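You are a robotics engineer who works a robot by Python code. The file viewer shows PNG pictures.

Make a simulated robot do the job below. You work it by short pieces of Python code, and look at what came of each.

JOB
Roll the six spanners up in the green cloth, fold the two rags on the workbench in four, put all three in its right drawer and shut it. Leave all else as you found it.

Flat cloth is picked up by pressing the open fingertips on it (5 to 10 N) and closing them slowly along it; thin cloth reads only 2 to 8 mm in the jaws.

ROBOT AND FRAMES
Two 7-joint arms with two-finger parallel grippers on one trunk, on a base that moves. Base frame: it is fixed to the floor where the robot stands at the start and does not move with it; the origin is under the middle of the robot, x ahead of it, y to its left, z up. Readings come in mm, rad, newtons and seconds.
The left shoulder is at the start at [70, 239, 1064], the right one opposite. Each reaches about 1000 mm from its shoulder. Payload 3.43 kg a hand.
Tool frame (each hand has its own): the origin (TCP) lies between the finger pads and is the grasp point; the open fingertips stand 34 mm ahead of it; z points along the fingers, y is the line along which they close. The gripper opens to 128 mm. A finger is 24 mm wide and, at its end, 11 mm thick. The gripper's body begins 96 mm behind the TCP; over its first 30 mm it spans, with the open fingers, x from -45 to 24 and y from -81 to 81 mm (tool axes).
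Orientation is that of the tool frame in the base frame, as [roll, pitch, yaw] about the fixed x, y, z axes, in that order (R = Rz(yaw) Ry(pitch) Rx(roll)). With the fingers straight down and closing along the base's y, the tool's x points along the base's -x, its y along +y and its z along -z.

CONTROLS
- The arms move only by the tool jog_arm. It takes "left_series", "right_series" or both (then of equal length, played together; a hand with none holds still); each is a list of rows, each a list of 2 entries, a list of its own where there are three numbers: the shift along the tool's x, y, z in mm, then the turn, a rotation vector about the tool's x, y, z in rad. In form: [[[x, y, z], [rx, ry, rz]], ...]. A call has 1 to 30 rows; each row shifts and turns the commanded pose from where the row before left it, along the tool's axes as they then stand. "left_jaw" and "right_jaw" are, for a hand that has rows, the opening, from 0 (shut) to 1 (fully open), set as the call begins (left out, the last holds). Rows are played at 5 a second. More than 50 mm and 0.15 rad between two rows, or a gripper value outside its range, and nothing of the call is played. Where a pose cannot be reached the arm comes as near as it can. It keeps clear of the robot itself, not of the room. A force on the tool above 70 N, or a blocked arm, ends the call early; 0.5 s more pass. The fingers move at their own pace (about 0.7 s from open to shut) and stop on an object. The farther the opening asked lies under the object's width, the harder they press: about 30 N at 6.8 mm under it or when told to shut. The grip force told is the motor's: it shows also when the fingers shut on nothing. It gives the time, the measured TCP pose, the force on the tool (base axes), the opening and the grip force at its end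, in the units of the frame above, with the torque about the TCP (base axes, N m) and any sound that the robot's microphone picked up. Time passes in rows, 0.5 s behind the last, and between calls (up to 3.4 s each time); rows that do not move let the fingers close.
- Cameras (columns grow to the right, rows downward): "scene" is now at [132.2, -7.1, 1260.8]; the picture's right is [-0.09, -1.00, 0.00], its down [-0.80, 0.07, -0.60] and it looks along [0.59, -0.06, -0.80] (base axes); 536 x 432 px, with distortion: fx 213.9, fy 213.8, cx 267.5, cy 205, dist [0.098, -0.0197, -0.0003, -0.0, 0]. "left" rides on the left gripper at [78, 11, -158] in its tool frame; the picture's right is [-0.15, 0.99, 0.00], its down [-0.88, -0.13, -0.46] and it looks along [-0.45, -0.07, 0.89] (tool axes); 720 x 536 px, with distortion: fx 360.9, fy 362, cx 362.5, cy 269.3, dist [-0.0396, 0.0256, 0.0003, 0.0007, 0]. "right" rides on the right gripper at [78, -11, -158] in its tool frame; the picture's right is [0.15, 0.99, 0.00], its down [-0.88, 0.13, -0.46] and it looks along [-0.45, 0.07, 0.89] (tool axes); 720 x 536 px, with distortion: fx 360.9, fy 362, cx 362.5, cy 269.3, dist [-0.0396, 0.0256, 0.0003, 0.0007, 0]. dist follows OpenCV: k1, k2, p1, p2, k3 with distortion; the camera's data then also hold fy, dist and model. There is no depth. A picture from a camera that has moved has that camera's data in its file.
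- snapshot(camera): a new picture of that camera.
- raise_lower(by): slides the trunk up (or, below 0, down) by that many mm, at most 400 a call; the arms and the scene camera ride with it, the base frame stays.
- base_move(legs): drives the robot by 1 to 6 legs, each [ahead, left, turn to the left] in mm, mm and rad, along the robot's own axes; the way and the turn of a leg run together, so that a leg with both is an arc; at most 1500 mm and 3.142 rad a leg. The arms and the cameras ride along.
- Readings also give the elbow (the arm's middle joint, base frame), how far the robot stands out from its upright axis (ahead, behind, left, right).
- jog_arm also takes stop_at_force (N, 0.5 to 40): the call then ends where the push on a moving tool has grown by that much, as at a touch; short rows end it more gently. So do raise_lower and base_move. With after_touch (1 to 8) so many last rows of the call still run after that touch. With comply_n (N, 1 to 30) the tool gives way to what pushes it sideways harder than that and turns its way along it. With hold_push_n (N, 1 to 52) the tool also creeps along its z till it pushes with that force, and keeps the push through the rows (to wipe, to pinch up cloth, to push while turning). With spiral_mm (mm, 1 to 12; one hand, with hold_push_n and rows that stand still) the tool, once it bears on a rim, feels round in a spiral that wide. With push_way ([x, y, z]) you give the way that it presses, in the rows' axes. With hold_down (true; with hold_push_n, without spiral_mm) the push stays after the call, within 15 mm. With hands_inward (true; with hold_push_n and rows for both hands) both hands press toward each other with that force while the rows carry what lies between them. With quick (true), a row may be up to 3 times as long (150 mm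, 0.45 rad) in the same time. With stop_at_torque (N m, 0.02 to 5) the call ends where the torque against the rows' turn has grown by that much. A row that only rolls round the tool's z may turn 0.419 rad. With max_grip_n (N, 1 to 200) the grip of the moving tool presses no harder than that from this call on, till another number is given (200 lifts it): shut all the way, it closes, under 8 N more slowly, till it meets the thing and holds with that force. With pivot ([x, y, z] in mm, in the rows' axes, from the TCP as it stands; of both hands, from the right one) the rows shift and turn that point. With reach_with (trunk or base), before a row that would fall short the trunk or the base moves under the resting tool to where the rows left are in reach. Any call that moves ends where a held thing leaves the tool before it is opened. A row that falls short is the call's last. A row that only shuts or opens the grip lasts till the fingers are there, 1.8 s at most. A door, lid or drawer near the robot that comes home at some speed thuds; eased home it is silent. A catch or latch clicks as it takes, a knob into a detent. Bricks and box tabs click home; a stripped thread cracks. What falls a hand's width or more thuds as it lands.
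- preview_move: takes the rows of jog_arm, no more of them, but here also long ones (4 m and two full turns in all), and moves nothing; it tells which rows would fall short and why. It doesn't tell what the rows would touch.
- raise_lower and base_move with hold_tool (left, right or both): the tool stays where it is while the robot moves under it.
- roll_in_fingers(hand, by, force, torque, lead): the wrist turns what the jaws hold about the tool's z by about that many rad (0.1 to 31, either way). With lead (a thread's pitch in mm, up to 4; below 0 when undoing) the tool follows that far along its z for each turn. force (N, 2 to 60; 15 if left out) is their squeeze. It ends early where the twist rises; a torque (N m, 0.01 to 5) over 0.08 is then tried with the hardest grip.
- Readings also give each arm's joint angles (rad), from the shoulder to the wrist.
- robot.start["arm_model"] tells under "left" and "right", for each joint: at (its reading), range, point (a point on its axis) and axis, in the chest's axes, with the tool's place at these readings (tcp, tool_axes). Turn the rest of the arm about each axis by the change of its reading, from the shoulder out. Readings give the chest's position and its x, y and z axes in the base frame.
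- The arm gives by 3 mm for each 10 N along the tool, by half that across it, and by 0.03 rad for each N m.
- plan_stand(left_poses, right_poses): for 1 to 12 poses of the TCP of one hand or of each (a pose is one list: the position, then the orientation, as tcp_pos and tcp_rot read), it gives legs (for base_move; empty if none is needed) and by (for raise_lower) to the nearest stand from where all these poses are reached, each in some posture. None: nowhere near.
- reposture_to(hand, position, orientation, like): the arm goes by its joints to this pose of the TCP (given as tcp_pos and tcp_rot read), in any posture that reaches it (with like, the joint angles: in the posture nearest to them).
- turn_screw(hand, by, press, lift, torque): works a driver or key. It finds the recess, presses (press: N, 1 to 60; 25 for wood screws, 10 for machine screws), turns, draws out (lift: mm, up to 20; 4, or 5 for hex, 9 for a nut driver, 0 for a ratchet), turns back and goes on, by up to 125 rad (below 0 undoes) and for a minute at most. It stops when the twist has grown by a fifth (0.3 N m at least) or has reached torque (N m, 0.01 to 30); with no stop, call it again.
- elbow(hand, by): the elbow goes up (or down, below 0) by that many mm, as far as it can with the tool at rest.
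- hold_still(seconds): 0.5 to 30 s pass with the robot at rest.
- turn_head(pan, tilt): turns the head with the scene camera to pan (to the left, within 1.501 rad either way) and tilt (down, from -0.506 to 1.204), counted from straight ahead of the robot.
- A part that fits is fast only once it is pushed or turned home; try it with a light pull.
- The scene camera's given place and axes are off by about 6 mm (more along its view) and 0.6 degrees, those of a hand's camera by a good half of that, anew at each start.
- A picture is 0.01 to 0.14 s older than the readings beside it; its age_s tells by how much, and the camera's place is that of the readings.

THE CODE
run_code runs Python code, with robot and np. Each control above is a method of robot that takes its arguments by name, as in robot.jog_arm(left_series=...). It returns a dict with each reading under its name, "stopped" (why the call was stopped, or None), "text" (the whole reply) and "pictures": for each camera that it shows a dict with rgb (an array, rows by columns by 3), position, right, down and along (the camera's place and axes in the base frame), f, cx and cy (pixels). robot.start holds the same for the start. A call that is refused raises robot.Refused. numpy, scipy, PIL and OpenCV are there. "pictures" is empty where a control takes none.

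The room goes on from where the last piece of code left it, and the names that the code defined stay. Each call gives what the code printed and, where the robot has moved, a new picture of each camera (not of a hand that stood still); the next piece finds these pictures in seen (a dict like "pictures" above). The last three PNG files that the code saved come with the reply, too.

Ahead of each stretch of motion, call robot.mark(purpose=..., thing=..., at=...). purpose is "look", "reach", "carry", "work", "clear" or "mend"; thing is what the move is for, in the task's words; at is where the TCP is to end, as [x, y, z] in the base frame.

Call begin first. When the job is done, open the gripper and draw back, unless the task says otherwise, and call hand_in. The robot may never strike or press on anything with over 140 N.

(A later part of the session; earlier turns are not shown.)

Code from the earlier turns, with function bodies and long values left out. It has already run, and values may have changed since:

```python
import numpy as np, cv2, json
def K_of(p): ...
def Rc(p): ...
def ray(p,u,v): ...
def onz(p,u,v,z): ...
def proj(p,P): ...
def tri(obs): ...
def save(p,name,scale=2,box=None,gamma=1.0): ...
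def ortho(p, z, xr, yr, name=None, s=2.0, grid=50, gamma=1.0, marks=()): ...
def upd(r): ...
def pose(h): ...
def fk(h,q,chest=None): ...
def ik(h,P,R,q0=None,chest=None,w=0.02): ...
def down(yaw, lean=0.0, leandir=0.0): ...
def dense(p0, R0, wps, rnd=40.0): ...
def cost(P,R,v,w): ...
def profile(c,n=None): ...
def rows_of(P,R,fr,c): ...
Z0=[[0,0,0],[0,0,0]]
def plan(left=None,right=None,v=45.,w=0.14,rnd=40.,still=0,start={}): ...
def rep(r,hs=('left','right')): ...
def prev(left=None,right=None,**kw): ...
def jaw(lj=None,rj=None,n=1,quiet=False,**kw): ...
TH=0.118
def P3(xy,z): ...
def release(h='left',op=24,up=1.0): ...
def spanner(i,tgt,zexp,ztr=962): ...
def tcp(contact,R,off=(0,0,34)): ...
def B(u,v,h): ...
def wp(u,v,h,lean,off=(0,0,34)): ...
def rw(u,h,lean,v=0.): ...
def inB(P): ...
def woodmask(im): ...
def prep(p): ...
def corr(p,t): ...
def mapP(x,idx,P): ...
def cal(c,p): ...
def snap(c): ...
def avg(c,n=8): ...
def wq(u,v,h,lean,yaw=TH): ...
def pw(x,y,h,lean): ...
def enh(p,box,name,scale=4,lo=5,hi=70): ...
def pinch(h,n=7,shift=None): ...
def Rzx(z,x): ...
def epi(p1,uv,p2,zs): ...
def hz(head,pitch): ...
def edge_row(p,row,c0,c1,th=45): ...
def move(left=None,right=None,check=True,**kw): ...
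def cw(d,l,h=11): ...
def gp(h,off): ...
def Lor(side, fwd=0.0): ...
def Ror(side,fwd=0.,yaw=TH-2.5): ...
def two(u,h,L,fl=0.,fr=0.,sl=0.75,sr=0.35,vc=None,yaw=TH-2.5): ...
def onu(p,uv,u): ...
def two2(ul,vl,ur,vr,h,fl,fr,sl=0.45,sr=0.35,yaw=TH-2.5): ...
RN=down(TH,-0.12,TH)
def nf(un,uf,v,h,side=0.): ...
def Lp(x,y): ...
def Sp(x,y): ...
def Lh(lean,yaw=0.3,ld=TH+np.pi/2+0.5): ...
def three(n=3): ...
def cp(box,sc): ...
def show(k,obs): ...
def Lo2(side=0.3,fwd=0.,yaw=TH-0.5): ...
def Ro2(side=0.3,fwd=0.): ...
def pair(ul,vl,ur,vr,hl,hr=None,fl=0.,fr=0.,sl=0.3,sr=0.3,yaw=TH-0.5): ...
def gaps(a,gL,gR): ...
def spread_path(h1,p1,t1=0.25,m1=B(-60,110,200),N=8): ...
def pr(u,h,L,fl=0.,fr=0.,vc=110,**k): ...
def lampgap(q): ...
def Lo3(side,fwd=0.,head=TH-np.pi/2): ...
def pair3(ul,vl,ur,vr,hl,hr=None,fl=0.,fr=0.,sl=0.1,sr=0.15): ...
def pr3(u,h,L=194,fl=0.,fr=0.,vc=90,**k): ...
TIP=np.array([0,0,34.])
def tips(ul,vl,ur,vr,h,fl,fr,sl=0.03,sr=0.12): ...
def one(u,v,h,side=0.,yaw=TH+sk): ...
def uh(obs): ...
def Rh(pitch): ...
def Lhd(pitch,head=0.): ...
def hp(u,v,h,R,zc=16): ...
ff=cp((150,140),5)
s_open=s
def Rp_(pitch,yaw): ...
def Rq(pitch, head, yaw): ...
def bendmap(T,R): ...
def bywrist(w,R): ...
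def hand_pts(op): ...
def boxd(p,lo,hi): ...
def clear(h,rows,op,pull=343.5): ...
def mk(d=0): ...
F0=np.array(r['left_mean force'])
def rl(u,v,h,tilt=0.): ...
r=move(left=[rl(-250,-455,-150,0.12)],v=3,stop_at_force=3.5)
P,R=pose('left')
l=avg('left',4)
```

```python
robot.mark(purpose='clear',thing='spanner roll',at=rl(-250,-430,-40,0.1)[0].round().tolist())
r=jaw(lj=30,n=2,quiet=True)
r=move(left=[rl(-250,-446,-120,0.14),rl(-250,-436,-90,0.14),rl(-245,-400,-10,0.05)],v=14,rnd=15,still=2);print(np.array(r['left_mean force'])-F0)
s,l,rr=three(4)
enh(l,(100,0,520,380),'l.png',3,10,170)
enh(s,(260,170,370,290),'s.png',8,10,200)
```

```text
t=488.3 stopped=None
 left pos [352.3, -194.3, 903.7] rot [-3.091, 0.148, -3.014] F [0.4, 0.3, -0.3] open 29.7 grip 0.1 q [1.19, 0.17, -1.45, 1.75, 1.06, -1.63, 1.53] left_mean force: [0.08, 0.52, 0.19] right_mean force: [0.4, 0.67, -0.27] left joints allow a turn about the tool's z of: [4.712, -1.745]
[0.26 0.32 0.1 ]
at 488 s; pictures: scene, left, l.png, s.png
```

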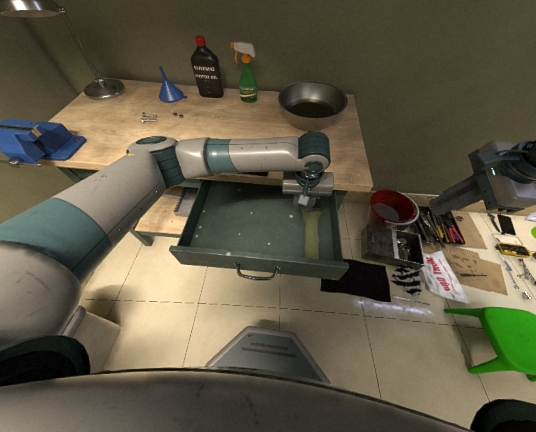

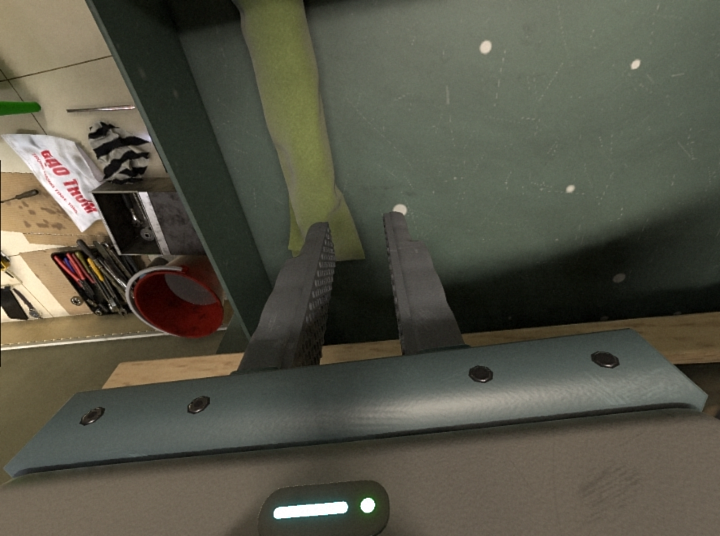

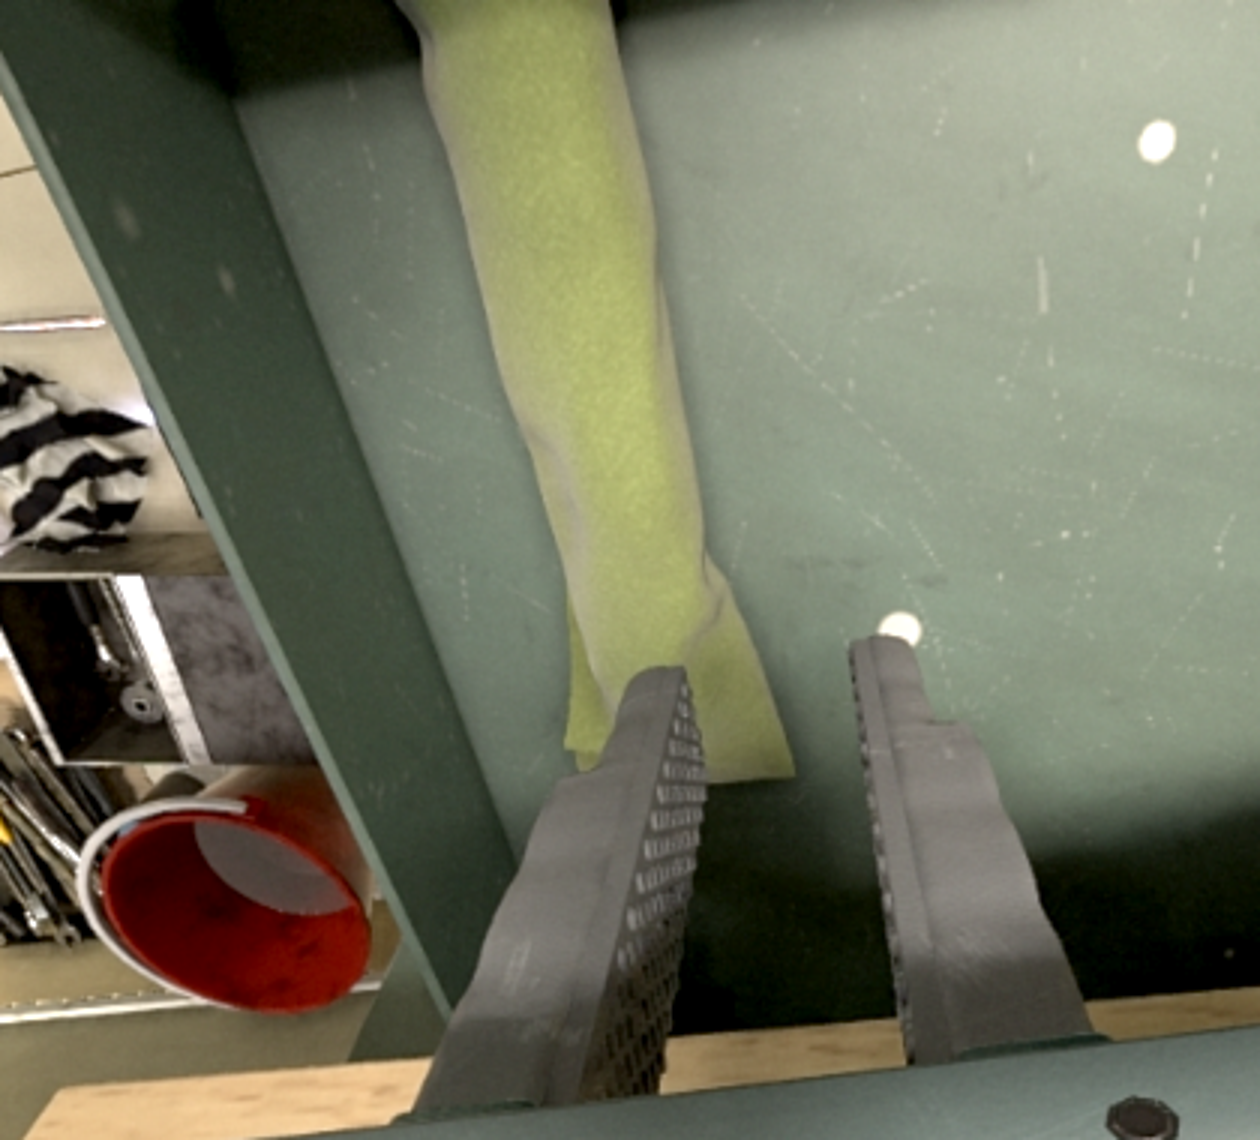

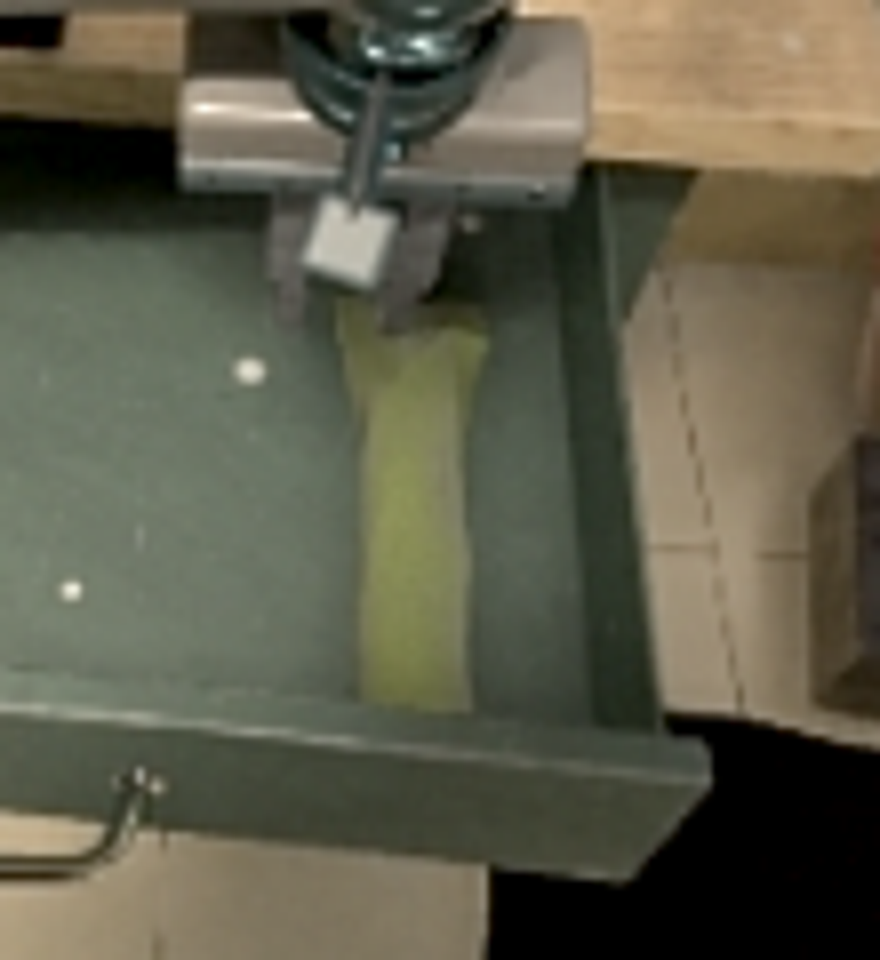

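```python
robot.mark(purpose='reach',thing='folded dark rag',at=nf(-90,12,-259,6)[0][0].round().tolist())
r=upd(robot.base_move(legs=[[70,105,0]]));rep(r);print(r['robot x, y, heading'],inB(np.array(list(r['robot x, y, heading'][:2])+[881.])))
for h in('left','right'):
    P,R=pose(h);print(h,inB(P+R.apply(TIP)))
A=nf(-90,12,-259,45);Bq=nf(-90,12,-259,16)
Rmid=down(TH-2.4,0.05,0)
Lw=[(tcp(B(-170,-280,48),RN),RN),A[0]];Rw_=[(tcp(B(-40,-460,100),Rmid),Rmid),A[1]]
a=plan(Lw+[Bq[0]],Rw_+[Bq[1]],v=35,w=0.12,rnd=30);print(len(a['left_series']),robot.preview_move(**a)['text'][:300],gaps(a,TIP,TIP))
seq=[nf(-90,12,-245,190),nf(-335,-233,-230,190),nf(-335,-233,-215,15),nf(-335,-233,-375,-146,0.25)]
prev(Lw+[Bq[0]]+[x[0] for x in seq],Rw_+[Bq[1]]+[x[1] for x in seq],rnd=10)
```

```text
t=490.4 stopped=None
 left pos [408.6, -79.5, 904.2] rot [-3.091, 0.148, -3.012] F [0.0, 0.0, 0.1] open 29.7 grip 0.0 q [1.19, 0.17, -1.45, 1.75, 1.06, -1.63, 1.53]
 right pos [408.9, -407.9, 1013.5] rot [2.944, -0.098, 1.712] F [0.3, 0.6, -0.5] open 12.8 grip 0.0 q [1.97, 1.28, -2.11, 2.15, -1.65, 1.18, -0.72]
[-144.1, -74.7, 0.122] [-729.06 -221.35    0.  ]
left [-175.74 -292.85  -10.39]
right [-212.53 -613.92   99.32]
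17 every row is in reach [333. 317. 298. 280. 264. 250. 238. 226. 210. 186. 161. 137. 116. 103. 102. 102. 102.]
every row is in reach
at 490 s; pictures: scene, right, left
```

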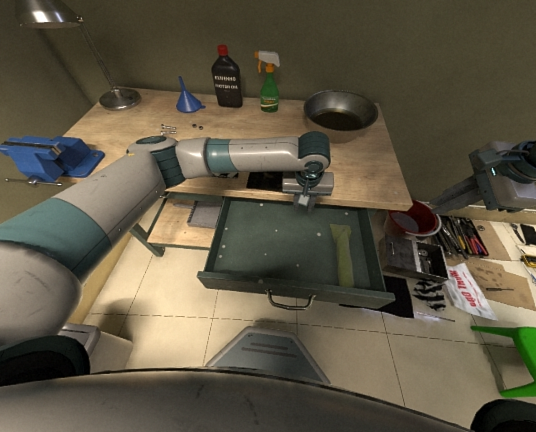

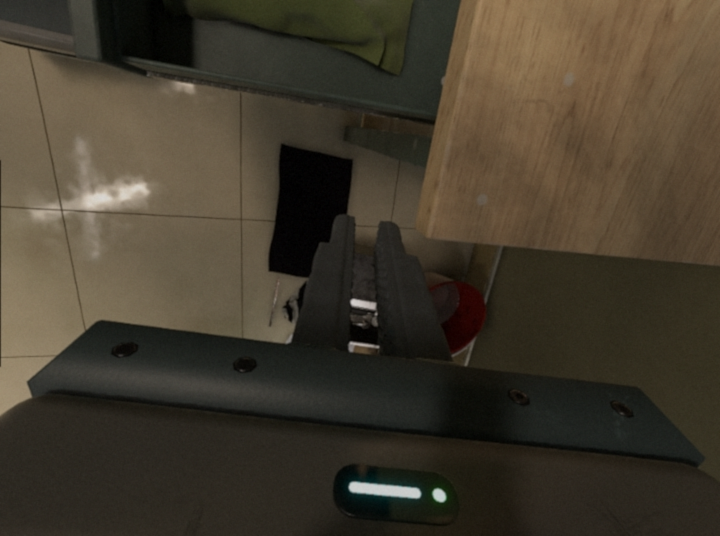

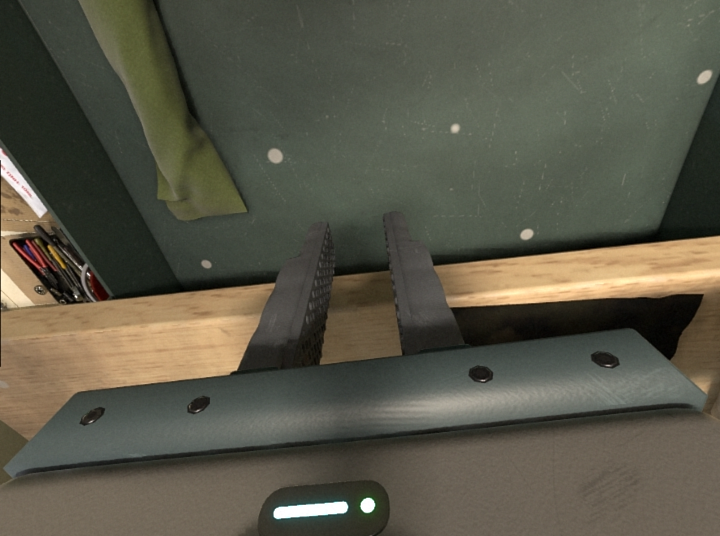

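```python
print('tail corner',inB(onz(cal('left',seen['left']),247,211,726)).round())
r=upd(robot.jog_arm(**a,left_jaw=34/128,right_jaw=34/128));rep(r)
s,l,rr=three(4)
enh(l,(200,60,560,360),'l.png',3,0,120)
enh(rr,(180,60,540,360),'r.png',3,0,110)
```

```text
tail corner [-136. -416. -155.]
t=495.2 stopped=None
 left pos [490.8, -37.3, 930.6] rot [-3.14, 0.119, -3.028] F [-0.1, 0.1, 0.1] open 33.9 grip 0.1 q [1.27, 0.17, -1.39, 1.51, 1.14, -1.64, 1.28]
 right pos [600.8, -24.3, 930.9] rot [3.14, 0.122, 0.119] F [1.1, -0.2, 0.3] open 33.9 grip 0.2 q [1.59, 0.03, -2.04, 0.78, -1.14, 1.35, 0.68] left joints allow a turn about the tool's z of: [4.363, -1.92] right joints allow a turn about the tool's z of: [2.443, -3.665]
at 495 s; pictures: scene, right, left, l.png, r.png
```

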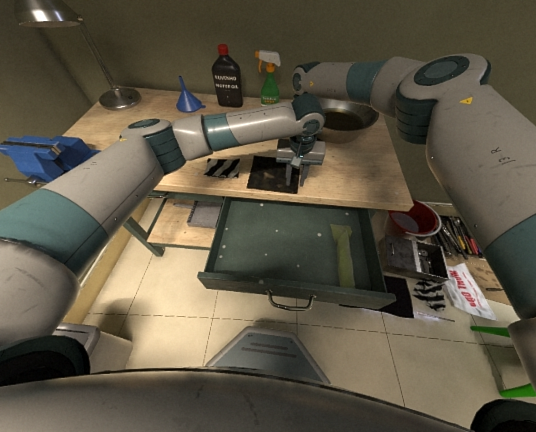

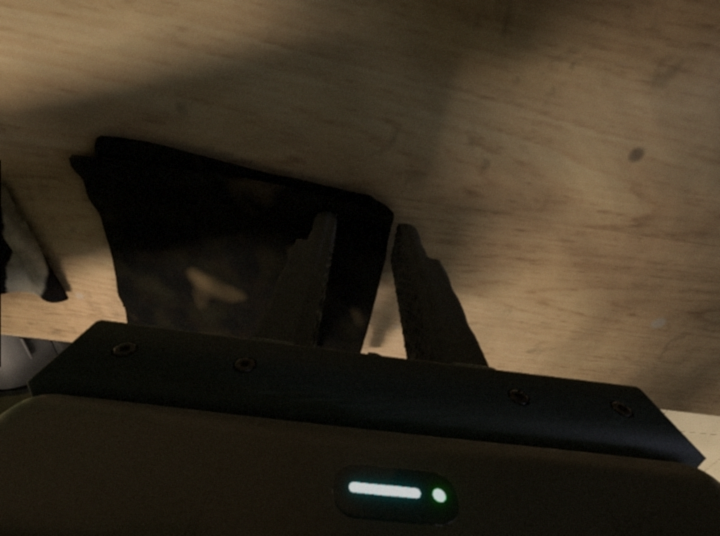

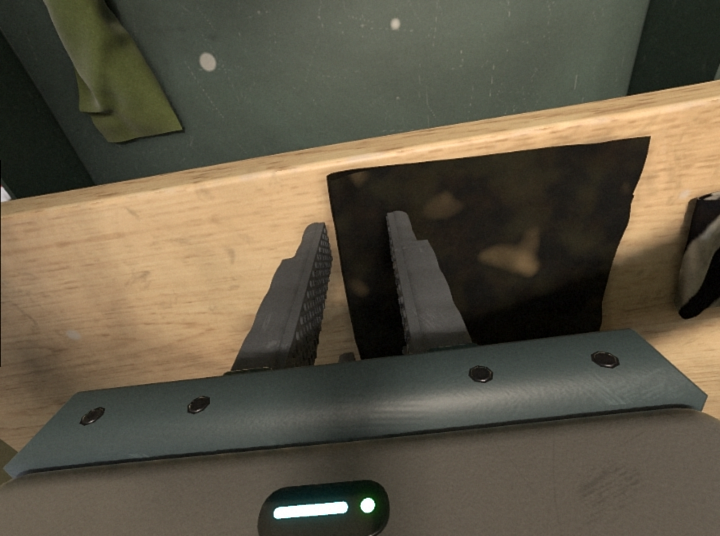

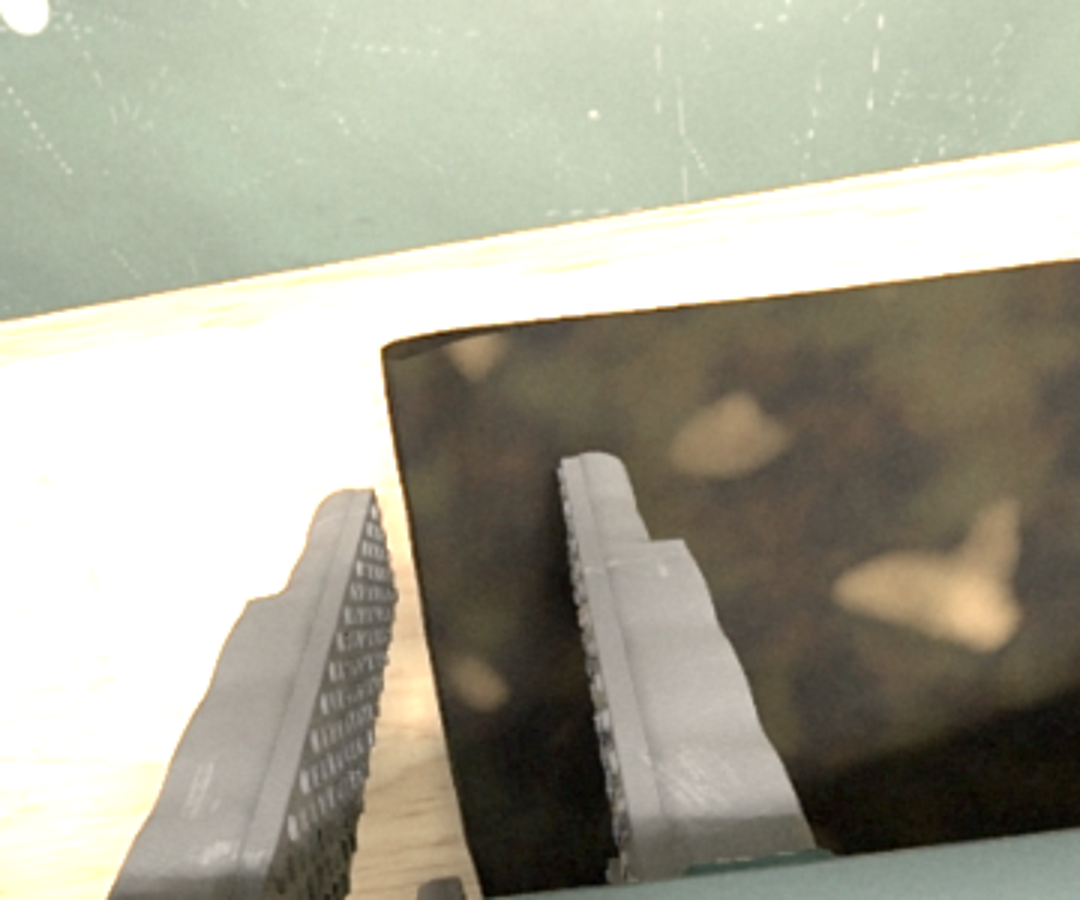

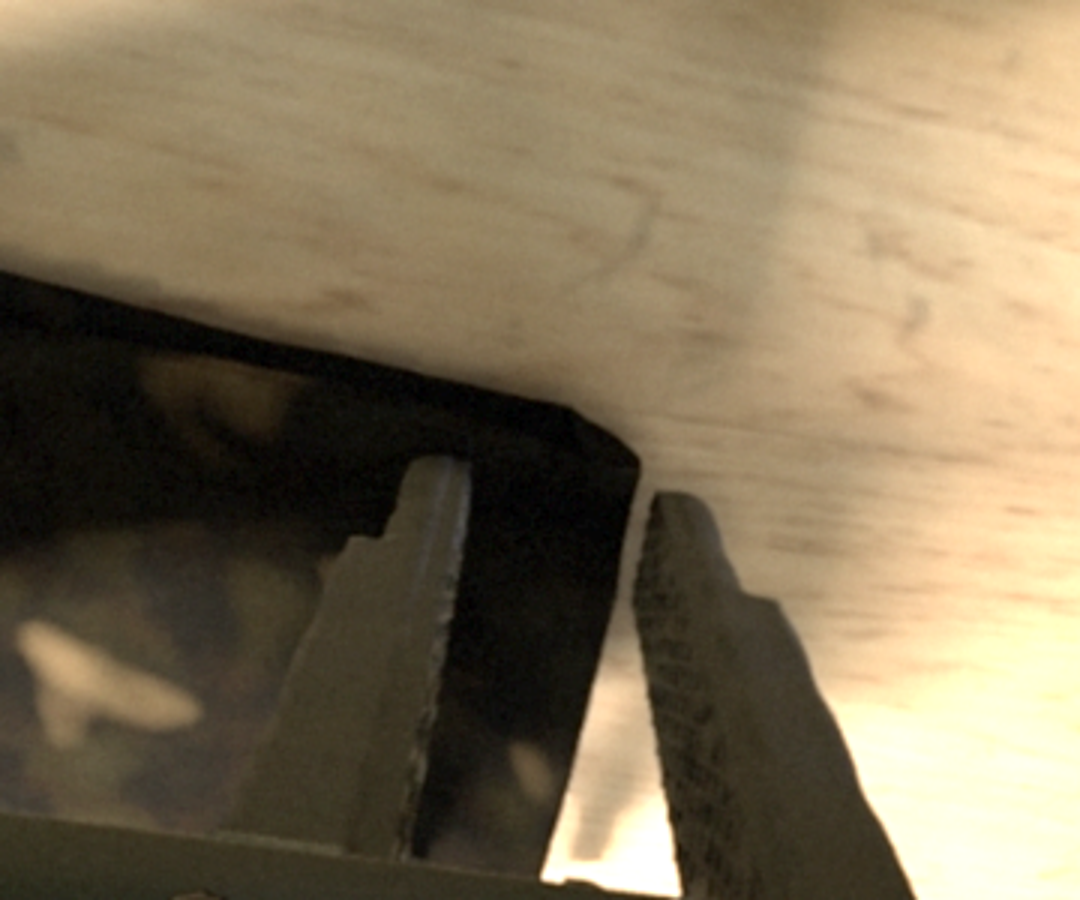

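```python
A=nf(-90,10,-259.5,6)
r=move([A[0]],[A[1]],v=6,quiet=True)
r=upd(robot.jog_arm(left_series=[Z0]*4,right_series=[Z0]*4,hold_push_n=7));rep(r)
n_=6;dy=2.0
r=upd(robot.jog_arm(left_series=[[[0,dy,0],[0,0,0]]]*n_+[Z0]*2,right_series=[[[0,-dy,0],[0,0,0]]]*n_+[Z0]*2,left_jaw=0,right_jaw=0,hold_push_n=7,max_grip_n=10));rep(r)
s,l,rr=three(4)
enh(l,(200,60,560,360),'l.png',3,0,120)
enh(rr,(180,60,540,360),'r.png',3,0,90)
```

```text
t=497.7 stopped=None
 left pos [491.7, -37.6, 916.8] rot [3.14, 0.12, -3.019] F [0.5, 0.4, 8.6] open 33.9 grip 0.4 q [1.26, 0.16, -1.42, 1.48, 1.13, -1.61, 1.28]
 right pos [597.6, -24.8, 917.5] rot [-3.136, 0.115, 0.119] F [1.7, -0.9, 8.2] open 33.7 grip 0.0 q [1.57, 0.03, -2.04, 0.79, -1.15, 1.33, 0.68] left_mean force: [0.34, 0.2, 4.14] right_mean force: [1.73, -0.51, 4.37] left joints allow a turn about the tool's z of: [4.363, -2.094] right joints allow a turn about the tool's z of: [2.443, -3.665]
t=499.9 stopped=None
 left pos [490.4, -26.4, 917.0] rot [3.14, 0.124, -3.025] F [0.7, -0.5, 8.5] open 3.1 grip 20.1 q [1.25, 0.18, -1.41, 1.51, 1.13, -1.61, 1.28]
 right pos [595.5, -12.8, 917.7] rot [-3.135, 0.113, 0.115] F [1.7, -0.6, 6.4] open 4.4 grip 6.9 q [1.57, 0.01, -2.04, 0.78, -1.15, 1.33, 0.69] left_mean force: [0.34, -0.5, 7.78] right_mean force: [1.84, -0.9, 6.99] left joints allow a turn about the tool's z of: [4.363, -2.094] right joints allow a turn about the tool's z of: [2.443, -3.665]
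at 500 s; pictures: scene, right, left, l.png, r.png
```

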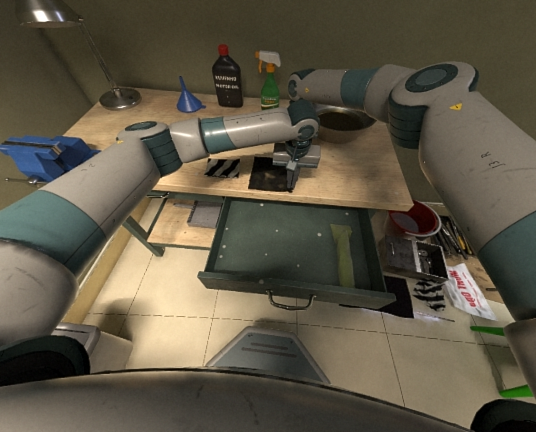

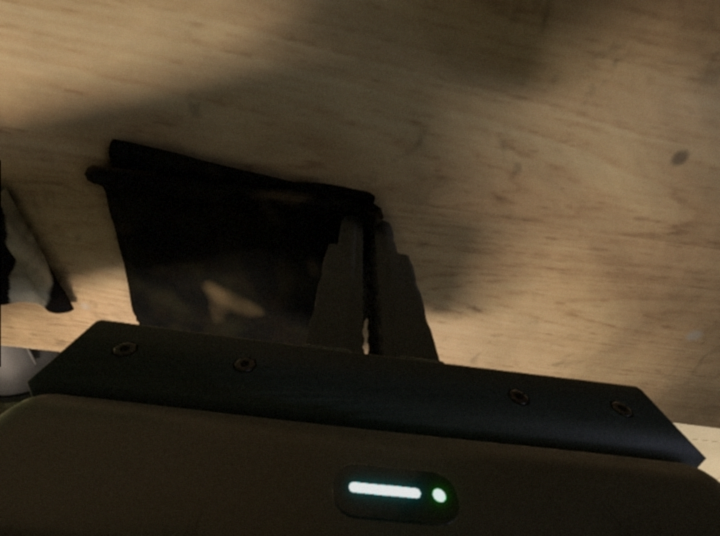

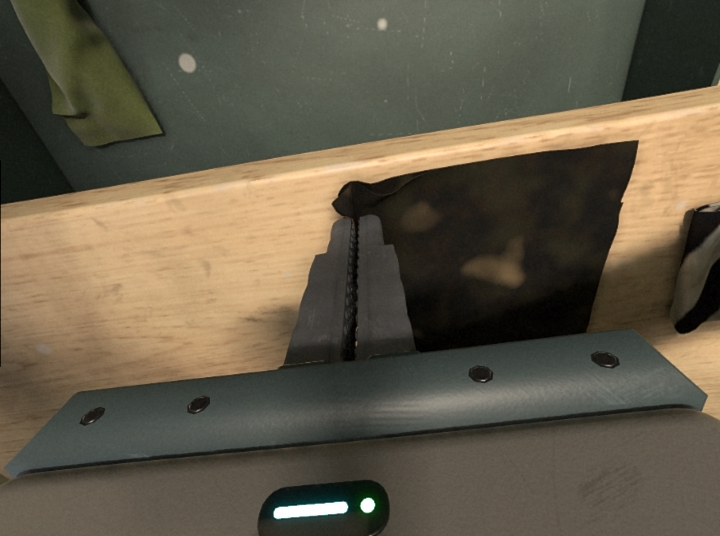

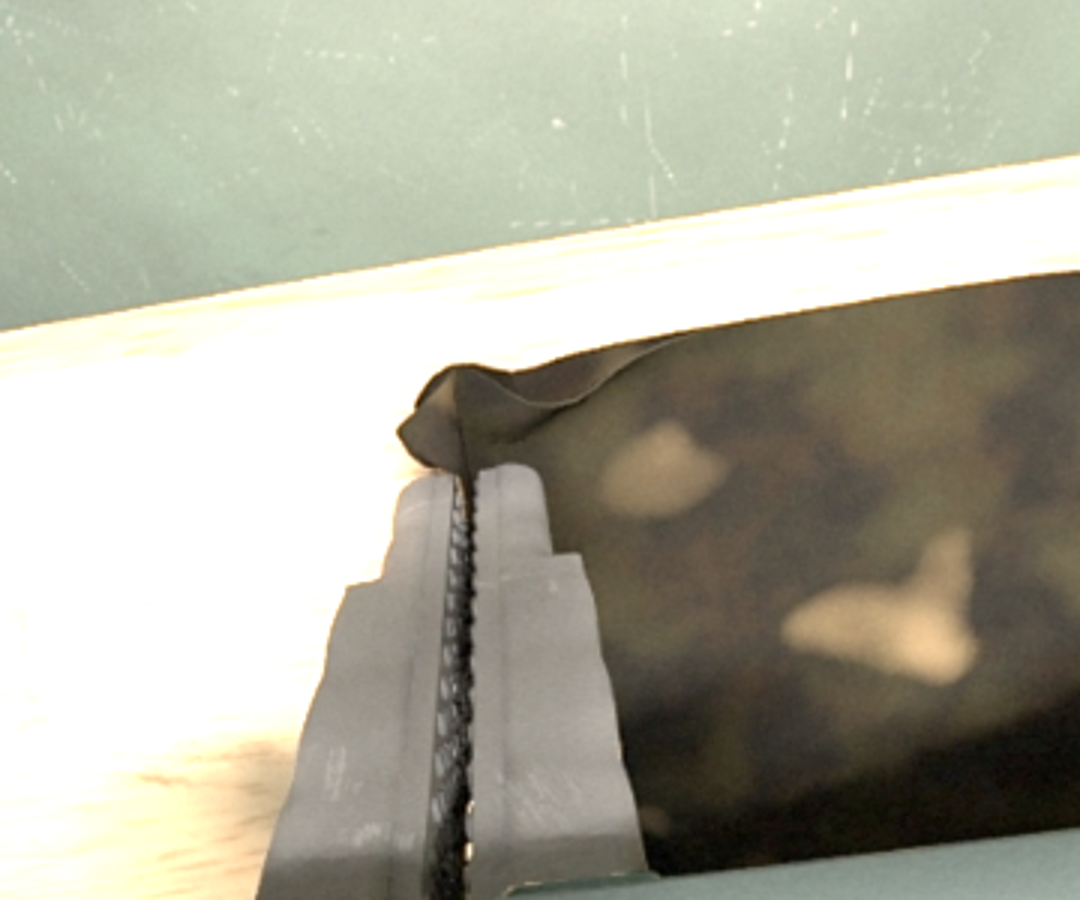

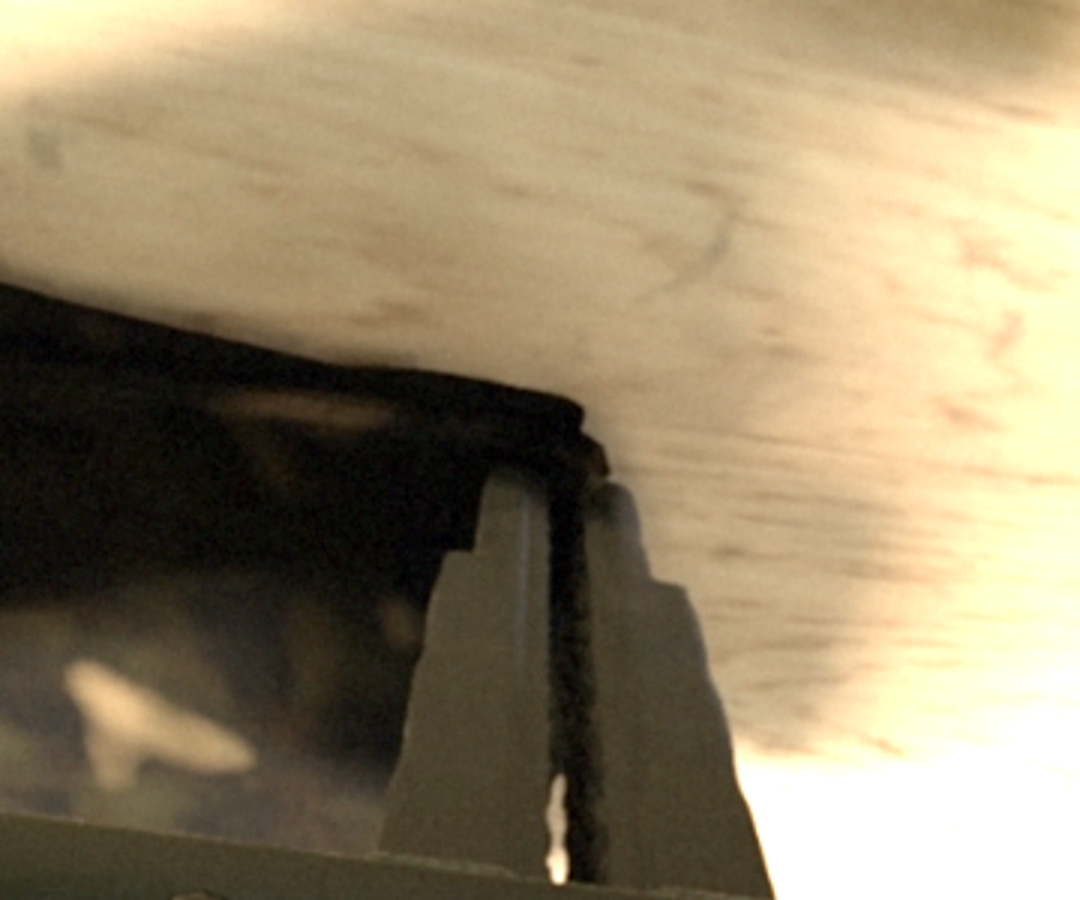

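```python
seq=[nf(-90,10,-240,30),nf(-90,10,-210,110),nf(-95,5,-200,180)]
robot.mark(purpose='carry',thing='folded dark rag',at=nf(-335,-235,-372,-146,0.25)[0][0].round().tolist())
r=move([x[0] for x in seq],[x[1] for x in seq],lj=0,rj=0,v=20,rnd=20,max_grip_n=200)
s,l,rr=three(2)
enh(s,(230,100,340,210),'s.png',8,0,170)
enh(l,(200,40,560,360),'l.png',3,0,140)
enh(rr,(180,40,540,360),'r.png',3,0,100)
```

```text
t=503.4 stopped=None
 left pos [479.4, 21.7, 1091.2] rot [-3.14, 0.119, -3.018] F [0.2, 0.5, -0.5] open 3.1 grip 19.7 q [1.54, 0.3, -1.36, 1.65, 1.44, -1.74, 1.32]
 right pos [587.2, 34.7, 1090.9] rot [3.136, 0.131, 0.122] F [0.9, -0.5, -0.5] open 4.2 grip 6.5 q [1.78, -0.09, -1.96, 0.68, -1.04, 1.58, 0.7] left joints allow a turn about the tool's z of: [4.189, -1.745] right joints allow a turn about the tool's z of: [2.443, -3.665]
at 504 s; pictures: scene, right, left, s.png, l.png, r.png
```

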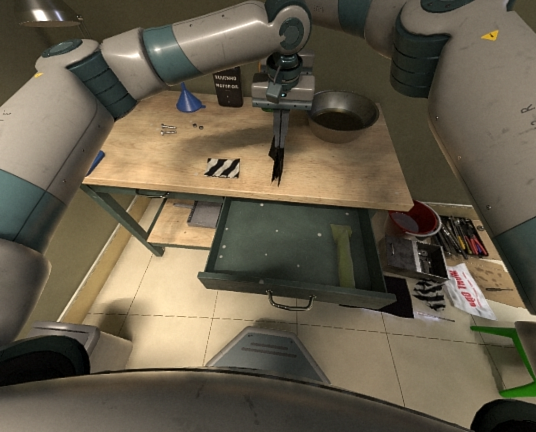

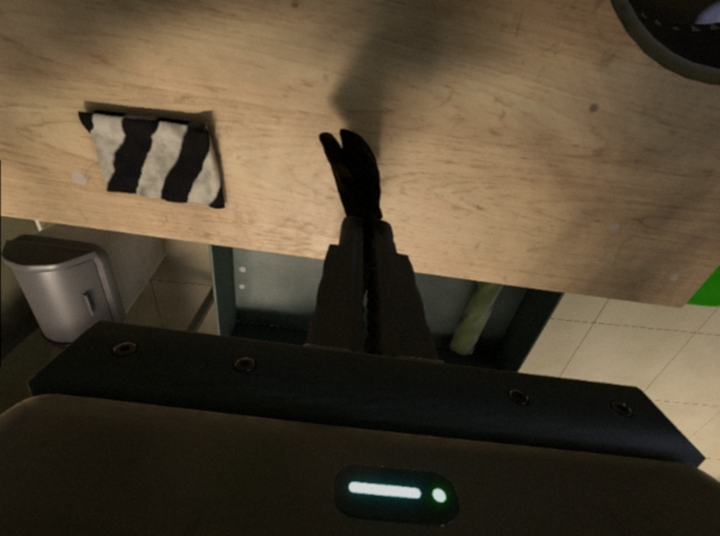

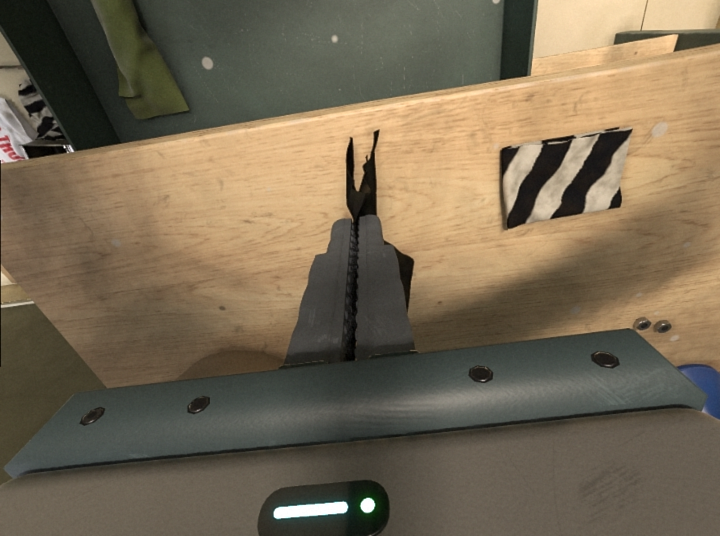

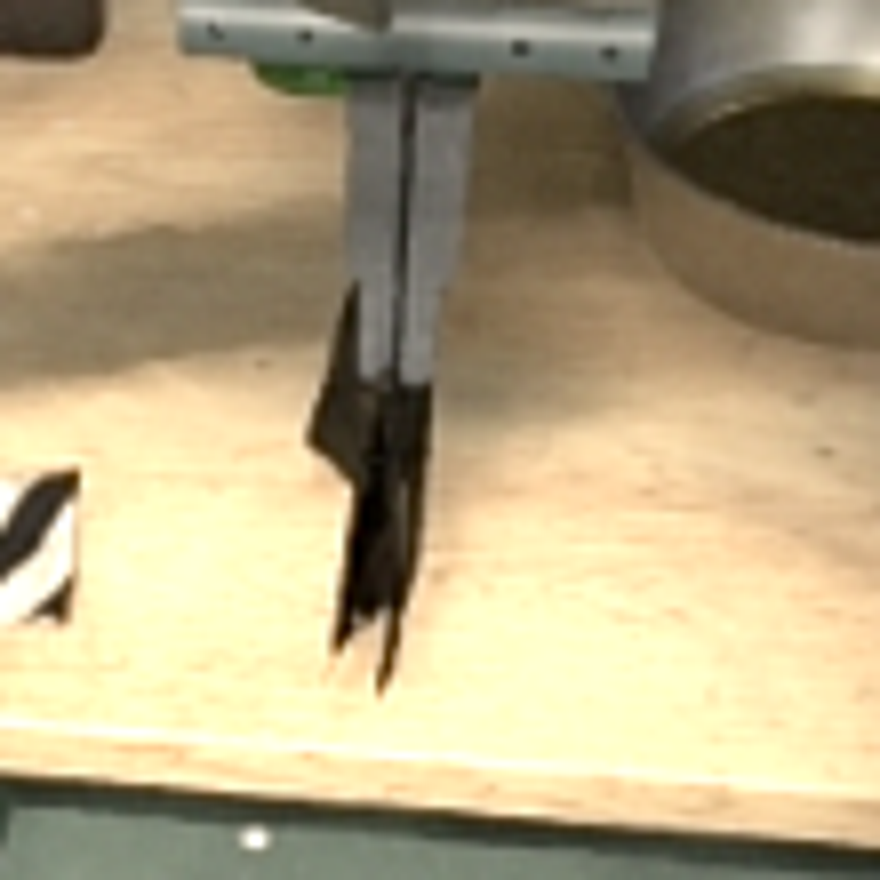

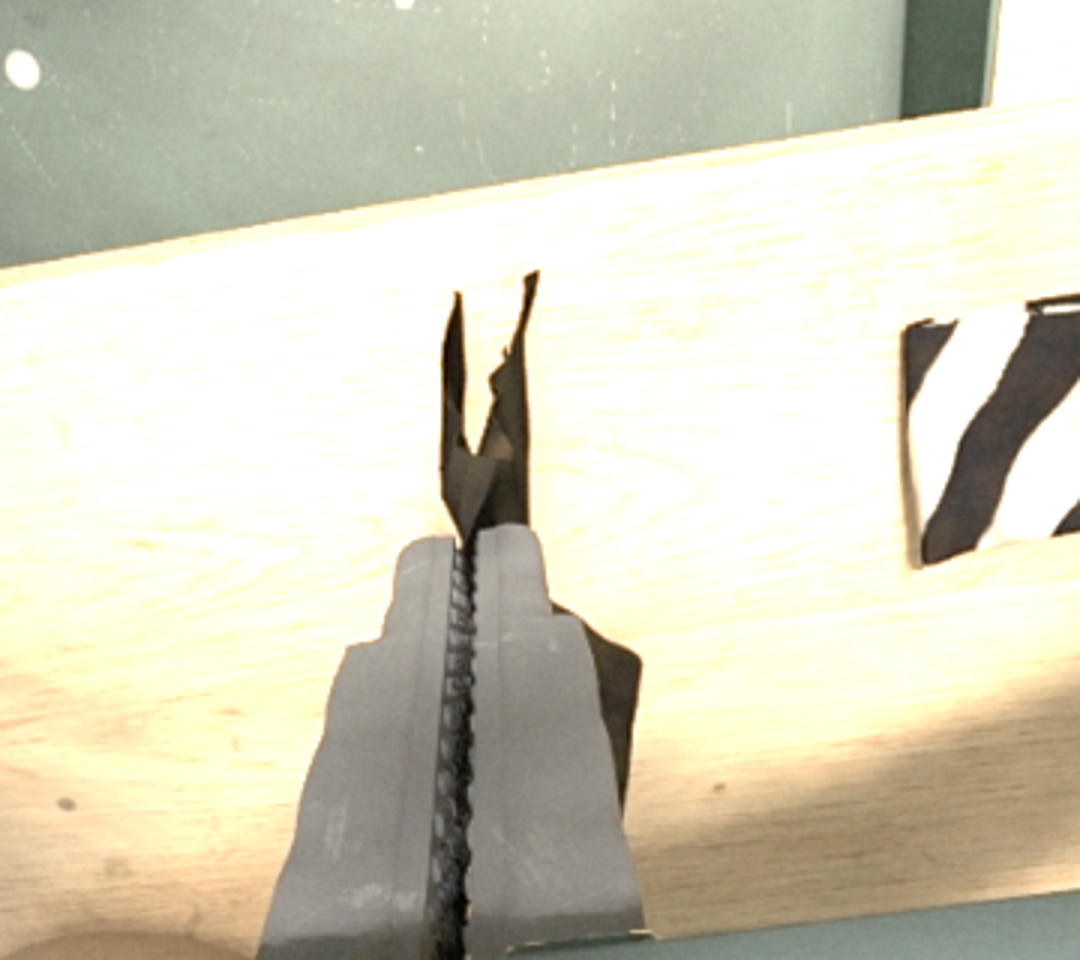

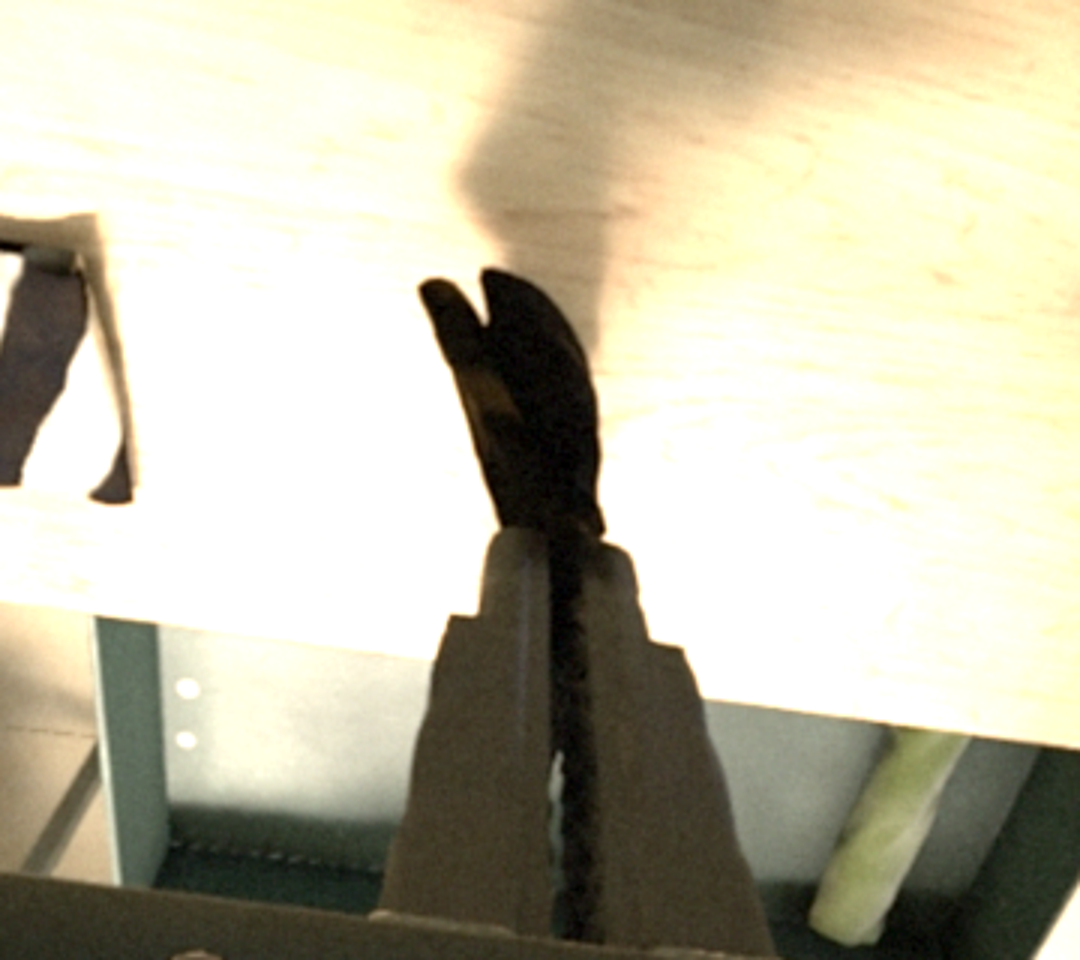

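```python
v0=-180;un,uf=-348,-248;sd=0.25
seq1=[nf(-290,-190,-190,178),nf(un,uf,-184,120),nf(un,uf,v0,12)]
seq2=[nf(un,uf,v0-34,-18,0.03),nf(un,uf,v0-122,-98,sd*0.6),nf(un,uf,v0-172,-136,sd),nf(un,uf,v0-187,-146,sd)]
a=plan([x[0] for x in seq1+seq2],[x[1] for x in seq1+seq2],v=30,w=0.08,rnd=15)
print(robot.preview_move(**a)['text'][:200],clear('left',a['left_series'],4).min(0),clear('right',a['right_series'],4).min(0),gaps(a,TIP,TIP))
r=move([x[0] for x in seq1],[x[1] for x in seq1],v=26,rnd=50);print(inB(np.array(r['left_elbow'])),inB(np.array(r['right_elbow'])))
s,l,rr=three(2)
enh(s,(220,170,340,310),'s.png',7,0,150)
```

```text
every row is in reach [ 58.  15. 176. 169.  48.] [162. 126.   0. 169.  48.] [100. 100. 100. 100. 100. 100. 100. 100. 100. 100. 100. 100. 100. 100. 100. 100. 100. 100. 100. 100. 100. 100. 100.]
t=508.8 stopped=None
 left pos [225.2, 11.4, 926.9] rot [-3.138, 0.117, -3.026] F [0.9, -0.1, -0.2] open 3.1 grip 20.3 q [1.36, 0.35, -1.72, 2.39, 1.16, -1.62, 2.05]
 right pos [333.7, 24.0, 925.4] rot [3.136, 0.117, 0.114] F [0.3, -0.4, 0.6] open 4.2 grip 6.7 q [1.78, 0.08, -2.12, 1.8, -1.33, 1.01, 1.57] left joints allow a turn about the tool's z of: [5.585, -1.047] right joints allow a turn about the tool's z of: [1.745, -4.538]
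[-255.94  133.11  292.  ] [-234.5  -467.59  457.  ]
at 509 s; pictures: scene, right, left, s.png
```

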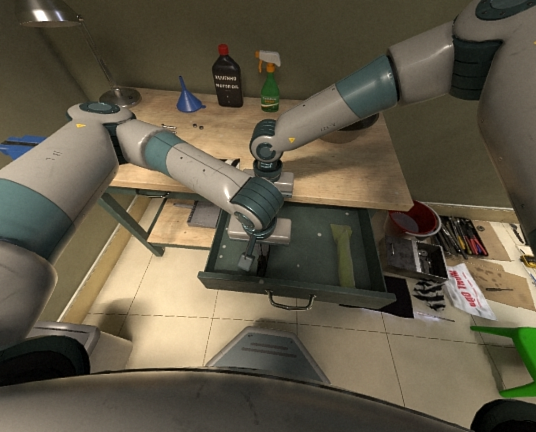

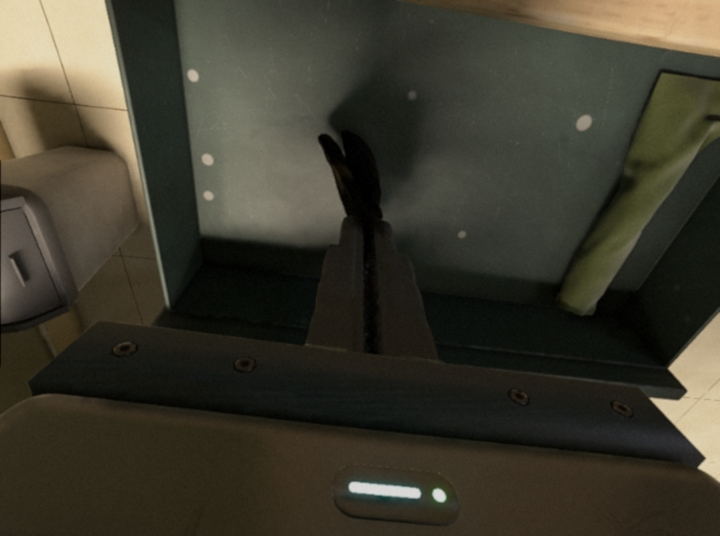

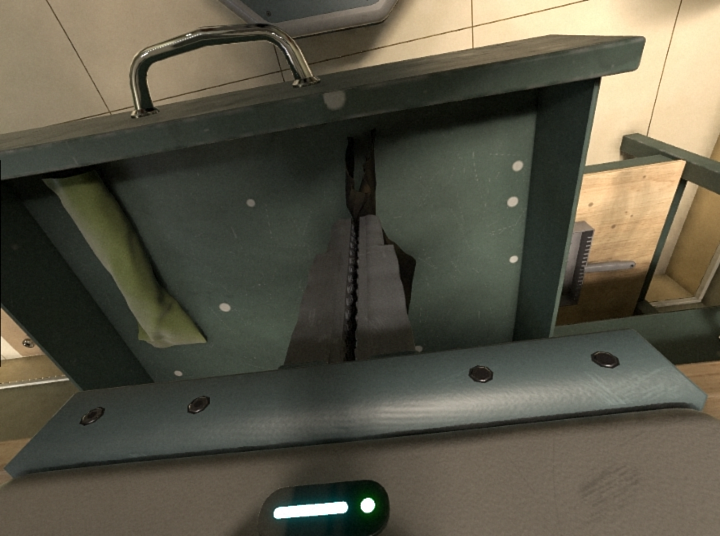

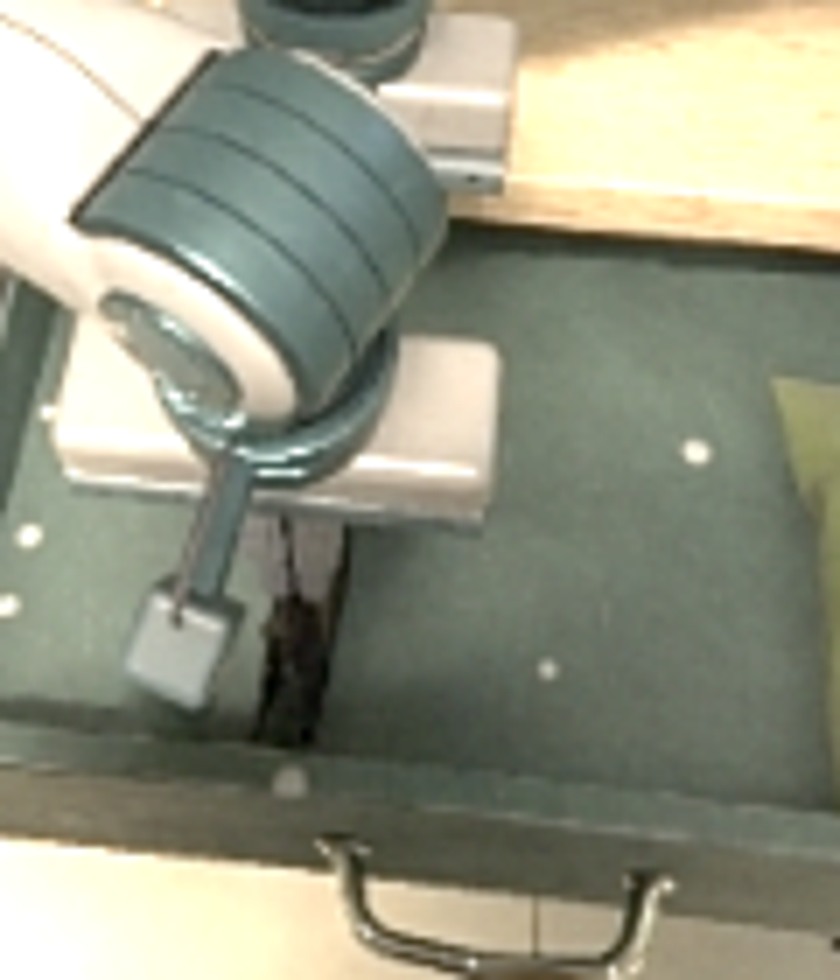

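```python
un,uf=-352,-252
seq2=[nf(un,uf,v0-34,-18,0.03),nf(un,uf,v0-122,-98,sd*0.6),nf(un,uf,v0-172,-135,sd),nf(un,uf,v0-186,-145,sd)]
r=move([x[0] for x in seq2],[x[1] for x in seq2],v=17,w=0.08,rnd=15)
s,l,rr=three(3)
enh(l,(200,60,680,400),'l.png',2.5,0,110)
enh(rr,(60,60,540,400),'r.png',2.5,0,90)
```

```text
t=514.0 stopped=None
 left pos [245.3, -182.2, 767.5] rot [2.885, 0.119, -3.049] F [-0.2, 0.5, 0.5] open 3.1 grip 20.5 q [1.12, -0.24, -1.92, 1.57, 1.09, -1.65, 1.93]
 right pos [352.6, -169.8, 767.1] rot [-2.887, 0.115, 0.152] F [1.7, 0.9, 0.9] open 4.2 grip 6.5 q [1.42, 0.64, -2.15, 1.86, -1.7, 0.77, 1.21] left joints allow a turn about the tool's z of: [5.061, -1.396] right joints allow a turn about the tool's z of: [1.745, -4.189]
at 514 s; pictures: scene, right, left, l.png, r.png
```

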